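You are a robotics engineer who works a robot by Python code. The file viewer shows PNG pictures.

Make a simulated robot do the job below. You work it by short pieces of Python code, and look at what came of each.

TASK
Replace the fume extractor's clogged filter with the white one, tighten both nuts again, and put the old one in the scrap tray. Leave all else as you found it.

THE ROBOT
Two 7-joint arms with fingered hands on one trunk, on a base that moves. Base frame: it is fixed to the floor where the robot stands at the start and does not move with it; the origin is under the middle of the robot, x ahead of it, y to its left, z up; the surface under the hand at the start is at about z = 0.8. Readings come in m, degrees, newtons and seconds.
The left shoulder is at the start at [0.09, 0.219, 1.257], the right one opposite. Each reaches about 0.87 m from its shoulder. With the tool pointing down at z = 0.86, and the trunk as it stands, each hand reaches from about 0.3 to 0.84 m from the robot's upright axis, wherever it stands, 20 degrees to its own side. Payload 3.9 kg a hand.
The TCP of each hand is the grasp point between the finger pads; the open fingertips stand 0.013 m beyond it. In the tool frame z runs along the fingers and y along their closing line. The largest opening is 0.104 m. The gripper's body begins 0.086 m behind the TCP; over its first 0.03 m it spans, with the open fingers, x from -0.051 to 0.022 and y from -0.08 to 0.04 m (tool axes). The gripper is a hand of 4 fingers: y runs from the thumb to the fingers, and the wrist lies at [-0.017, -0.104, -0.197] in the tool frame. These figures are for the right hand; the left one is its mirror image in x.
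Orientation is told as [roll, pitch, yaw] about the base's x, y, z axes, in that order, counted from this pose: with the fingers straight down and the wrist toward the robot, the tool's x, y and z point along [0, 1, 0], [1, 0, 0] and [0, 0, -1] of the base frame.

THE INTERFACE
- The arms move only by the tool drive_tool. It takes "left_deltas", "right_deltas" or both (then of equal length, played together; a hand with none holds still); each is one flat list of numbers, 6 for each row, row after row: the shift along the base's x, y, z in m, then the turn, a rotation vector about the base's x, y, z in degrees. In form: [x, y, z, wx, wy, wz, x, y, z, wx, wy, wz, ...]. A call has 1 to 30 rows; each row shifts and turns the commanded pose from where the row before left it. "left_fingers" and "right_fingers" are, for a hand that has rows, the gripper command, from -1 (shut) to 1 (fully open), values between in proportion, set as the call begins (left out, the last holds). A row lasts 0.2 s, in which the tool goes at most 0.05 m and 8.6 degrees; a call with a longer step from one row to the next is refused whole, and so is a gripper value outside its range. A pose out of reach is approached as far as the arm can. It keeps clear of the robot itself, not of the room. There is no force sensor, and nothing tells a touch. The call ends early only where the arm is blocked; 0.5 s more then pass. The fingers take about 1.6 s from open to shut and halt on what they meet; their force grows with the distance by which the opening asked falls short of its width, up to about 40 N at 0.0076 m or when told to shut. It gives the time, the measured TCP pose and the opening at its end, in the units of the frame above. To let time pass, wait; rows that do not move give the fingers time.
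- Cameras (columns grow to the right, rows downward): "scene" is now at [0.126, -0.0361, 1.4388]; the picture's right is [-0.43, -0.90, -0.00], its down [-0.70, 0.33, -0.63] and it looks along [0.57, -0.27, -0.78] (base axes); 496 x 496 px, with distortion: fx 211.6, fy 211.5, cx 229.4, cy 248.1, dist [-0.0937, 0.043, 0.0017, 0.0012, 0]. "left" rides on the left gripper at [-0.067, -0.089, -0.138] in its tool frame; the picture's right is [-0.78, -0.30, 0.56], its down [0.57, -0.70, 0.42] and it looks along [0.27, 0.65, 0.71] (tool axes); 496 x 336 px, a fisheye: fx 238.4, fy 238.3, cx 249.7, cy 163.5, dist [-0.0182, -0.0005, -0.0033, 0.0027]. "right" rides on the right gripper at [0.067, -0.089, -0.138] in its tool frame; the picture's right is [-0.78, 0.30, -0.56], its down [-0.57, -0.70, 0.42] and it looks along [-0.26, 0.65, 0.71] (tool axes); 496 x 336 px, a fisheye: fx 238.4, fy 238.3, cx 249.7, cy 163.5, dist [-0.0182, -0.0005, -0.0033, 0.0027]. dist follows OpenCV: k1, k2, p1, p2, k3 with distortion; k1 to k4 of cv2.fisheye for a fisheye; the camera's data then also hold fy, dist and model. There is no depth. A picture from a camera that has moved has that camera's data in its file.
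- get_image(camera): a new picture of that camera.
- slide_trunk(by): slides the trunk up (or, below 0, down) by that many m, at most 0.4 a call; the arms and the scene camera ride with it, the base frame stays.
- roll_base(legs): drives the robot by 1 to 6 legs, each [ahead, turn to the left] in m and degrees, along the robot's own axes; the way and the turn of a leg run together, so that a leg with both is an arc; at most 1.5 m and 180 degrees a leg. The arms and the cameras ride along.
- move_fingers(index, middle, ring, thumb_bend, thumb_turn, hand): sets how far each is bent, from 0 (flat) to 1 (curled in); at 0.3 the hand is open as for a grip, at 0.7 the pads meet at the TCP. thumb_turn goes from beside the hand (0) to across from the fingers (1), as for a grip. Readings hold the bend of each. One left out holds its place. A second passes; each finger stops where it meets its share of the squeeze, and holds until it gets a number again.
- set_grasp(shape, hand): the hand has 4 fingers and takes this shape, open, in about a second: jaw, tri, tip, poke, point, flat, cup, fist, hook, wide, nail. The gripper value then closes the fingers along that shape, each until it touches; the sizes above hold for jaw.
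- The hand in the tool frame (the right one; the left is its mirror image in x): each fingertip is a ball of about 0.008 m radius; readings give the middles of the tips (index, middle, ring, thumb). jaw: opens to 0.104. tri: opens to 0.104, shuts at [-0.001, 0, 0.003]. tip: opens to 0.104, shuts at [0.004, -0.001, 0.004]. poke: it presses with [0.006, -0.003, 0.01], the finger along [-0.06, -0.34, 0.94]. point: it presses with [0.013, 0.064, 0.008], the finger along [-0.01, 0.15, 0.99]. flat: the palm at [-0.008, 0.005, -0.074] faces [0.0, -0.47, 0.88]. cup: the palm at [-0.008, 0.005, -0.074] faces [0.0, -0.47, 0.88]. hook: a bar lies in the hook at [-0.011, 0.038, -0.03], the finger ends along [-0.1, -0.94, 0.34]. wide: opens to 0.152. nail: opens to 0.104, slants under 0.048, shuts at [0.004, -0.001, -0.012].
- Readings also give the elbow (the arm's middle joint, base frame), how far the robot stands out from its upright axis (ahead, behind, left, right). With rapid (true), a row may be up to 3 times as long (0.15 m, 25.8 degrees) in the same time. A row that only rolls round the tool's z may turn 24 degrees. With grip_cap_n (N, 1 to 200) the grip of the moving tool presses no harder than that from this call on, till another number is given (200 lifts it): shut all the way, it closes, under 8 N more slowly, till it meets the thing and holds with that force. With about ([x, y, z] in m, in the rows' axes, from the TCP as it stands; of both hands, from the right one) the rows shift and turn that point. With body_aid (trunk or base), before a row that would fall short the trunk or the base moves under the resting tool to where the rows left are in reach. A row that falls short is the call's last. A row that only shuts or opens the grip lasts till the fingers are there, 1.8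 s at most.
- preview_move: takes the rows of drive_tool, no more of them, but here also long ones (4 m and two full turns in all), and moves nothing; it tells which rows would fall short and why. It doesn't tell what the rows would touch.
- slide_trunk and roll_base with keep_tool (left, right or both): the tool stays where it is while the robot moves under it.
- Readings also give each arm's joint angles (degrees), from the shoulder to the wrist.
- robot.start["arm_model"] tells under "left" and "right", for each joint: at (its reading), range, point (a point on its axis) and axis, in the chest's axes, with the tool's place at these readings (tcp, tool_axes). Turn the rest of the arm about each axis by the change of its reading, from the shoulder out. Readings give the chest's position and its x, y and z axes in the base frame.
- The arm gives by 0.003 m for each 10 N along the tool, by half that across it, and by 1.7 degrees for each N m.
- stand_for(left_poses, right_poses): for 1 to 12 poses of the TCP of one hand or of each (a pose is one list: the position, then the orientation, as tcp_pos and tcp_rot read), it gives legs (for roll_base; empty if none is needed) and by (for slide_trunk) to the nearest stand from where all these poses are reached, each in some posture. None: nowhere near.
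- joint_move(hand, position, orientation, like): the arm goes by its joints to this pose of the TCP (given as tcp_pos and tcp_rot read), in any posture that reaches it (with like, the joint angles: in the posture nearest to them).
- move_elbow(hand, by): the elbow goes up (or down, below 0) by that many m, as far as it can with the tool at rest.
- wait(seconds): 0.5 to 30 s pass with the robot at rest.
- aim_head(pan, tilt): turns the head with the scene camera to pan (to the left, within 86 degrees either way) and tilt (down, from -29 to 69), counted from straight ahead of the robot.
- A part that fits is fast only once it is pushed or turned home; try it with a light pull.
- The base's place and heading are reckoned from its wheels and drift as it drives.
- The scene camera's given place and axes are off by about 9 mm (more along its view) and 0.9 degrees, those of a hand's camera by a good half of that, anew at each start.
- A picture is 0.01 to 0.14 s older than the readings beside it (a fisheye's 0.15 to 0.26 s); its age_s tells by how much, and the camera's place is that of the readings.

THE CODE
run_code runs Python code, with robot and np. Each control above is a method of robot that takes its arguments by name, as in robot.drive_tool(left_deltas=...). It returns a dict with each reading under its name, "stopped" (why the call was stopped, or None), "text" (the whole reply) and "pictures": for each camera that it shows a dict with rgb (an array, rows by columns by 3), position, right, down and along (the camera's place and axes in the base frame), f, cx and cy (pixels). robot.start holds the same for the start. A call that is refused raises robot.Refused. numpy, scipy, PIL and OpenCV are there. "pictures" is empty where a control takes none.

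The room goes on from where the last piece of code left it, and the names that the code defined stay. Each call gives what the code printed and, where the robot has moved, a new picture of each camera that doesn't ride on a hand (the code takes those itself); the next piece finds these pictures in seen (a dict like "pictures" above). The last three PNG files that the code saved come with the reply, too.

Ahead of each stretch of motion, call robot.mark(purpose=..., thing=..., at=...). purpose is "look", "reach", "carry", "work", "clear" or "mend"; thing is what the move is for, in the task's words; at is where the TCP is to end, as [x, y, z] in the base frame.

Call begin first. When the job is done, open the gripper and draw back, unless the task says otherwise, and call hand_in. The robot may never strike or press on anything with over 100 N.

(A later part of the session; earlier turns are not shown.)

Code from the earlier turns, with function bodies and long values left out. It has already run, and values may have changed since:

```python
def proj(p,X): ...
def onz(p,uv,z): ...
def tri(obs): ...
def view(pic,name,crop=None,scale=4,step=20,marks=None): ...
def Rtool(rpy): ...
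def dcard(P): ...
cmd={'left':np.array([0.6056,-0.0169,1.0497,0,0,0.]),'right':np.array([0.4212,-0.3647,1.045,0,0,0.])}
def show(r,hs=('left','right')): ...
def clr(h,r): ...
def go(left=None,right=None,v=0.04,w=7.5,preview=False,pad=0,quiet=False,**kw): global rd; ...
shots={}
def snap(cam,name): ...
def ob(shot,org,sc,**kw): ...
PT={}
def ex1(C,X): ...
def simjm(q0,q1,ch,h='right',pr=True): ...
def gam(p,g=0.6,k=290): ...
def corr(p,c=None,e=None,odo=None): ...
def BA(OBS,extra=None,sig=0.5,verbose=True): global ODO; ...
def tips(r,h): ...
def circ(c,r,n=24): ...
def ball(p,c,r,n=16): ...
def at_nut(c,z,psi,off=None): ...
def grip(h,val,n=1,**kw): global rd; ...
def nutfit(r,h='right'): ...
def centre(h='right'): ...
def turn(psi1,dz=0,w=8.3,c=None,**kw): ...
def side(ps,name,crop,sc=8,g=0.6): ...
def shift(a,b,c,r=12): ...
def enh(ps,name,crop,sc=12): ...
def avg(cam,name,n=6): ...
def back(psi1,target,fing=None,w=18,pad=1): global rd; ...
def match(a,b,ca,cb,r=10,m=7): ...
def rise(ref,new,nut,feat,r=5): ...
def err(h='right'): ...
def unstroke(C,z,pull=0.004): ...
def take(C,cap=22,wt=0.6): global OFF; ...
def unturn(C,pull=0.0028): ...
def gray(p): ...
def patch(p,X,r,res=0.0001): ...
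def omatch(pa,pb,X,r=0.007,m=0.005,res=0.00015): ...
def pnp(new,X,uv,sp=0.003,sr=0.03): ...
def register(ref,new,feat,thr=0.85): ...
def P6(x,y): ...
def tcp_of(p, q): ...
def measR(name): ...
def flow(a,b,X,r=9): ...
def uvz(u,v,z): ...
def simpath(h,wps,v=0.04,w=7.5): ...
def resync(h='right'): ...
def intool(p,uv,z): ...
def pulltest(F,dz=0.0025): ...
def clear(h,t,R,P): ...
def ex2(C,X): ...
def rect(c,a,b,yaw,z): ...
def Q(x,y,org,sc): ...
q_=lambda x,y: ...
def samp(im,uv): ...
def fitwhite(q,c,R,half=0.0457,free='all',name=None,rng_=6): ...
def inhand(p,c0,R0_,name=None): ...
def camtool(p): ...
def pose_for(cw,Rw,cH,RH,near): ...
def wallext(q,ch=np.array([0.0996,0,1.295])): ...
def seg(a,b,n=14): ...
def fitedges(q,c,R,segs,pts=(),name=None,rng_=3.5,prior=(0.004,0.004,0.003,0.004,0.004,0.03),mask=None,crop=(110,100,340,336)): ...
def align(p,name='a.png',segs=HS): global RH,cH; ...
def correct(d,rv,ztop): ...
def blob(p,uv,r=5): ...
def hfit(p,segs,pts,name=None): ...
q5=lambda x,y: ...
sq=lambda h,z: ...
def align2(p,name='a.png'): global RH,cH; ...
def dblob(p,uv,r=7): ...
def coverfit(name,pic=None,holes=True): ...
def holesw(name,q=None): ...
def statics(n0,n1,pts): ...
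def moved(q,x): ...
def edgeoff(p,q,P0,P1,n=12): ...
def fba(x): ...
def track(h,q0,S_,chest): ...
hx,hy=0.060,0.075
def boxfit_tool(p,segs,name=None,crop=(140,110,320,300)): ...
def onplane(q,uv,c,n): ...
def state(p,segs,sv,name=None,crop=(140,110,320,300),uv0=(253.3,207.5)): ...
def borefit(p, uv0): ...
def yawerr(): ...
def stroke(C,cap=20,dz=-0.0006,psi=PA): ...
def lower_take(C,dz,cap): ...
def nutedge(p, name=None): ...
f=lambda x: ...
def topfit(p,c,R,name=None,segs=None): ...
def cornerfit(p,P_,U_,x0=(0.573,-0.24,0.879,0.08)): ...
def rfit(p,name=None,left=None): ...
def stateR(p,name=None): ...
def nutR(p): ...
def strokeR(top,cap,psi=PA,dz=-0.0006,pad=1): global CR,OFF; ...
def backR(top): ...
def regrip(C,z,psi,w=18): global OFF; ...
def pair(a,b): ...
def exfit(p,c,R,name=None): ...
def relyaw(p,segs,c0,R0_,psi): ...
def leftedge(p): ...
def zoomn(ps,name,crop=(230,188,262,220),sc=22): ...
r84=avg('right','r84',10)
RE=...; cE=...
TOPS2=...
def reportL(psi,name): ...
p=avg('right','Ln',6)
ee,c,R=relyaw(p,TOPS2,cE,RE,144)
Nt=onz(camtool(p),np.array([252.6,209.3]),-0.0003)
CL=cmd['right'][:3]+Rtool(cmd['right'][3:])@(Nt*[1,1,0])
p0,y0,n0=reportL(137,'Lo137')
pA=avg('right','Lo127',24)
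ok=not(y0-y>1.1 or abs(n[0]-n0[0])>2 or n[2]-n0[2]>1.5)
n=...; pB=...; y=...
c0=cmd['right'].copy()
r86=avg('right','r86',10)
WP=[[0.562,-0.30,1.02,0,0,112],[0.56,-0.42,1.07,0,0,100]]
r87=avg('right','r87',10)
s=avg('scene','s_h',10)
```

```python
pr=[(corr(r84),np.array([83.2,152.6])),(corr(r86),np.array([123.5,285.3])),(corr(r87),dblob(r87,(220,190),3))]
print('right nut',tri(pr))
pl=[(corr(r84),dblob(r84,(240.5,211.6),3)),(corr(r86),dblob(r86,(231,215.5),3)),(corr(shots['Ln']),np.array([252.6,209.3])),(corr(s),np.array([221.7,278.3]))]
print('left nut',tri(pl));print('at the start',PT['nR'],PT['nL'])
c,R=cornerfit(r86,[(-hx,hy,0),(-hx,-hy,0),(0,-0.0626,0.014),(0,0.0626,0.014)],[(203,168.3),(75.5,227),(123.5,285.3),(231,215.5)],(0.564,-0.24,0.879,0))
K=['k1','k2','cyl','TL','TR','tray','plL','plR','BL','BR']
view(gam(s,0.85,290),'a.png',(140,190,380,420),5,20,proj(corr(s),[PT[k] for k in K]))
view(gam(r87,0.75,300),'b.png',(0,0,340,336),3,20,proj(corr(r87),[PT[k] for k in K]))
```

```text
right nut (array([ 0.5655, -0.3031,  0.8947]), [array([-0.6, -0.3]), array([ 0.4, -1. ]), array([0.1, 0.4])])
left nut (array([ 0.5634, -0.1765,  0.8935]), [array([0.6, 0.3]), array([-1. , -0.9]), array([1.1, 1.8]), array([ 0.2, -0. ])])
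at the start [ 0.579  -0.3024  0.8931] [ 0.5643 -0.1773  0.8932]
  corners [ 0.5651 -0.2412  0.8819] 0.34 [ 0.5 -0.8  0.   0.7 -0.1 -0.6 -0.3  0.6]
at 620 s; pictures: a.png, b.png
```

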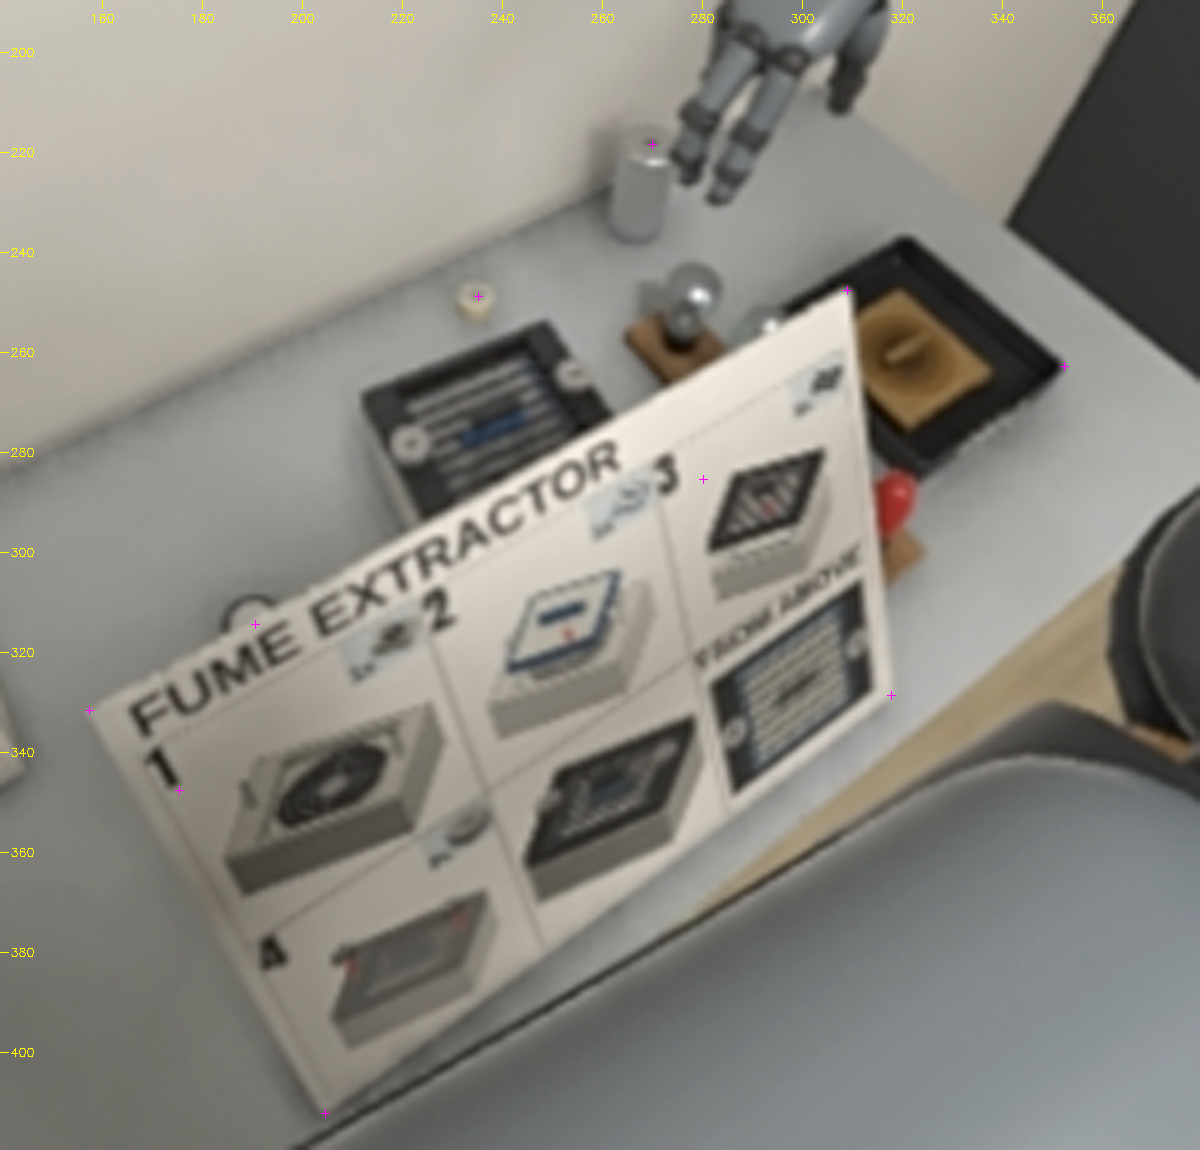

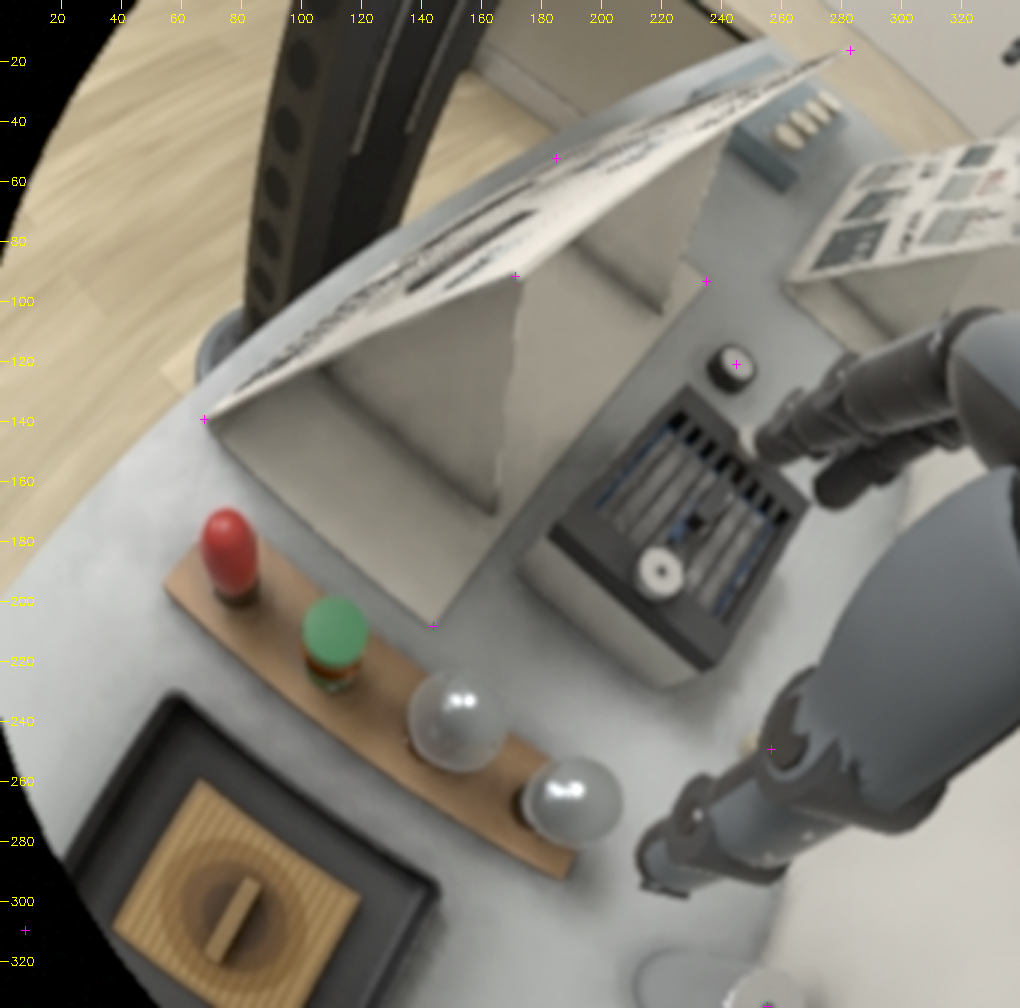

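Request:
hand_in()

```text
Handed in.
```

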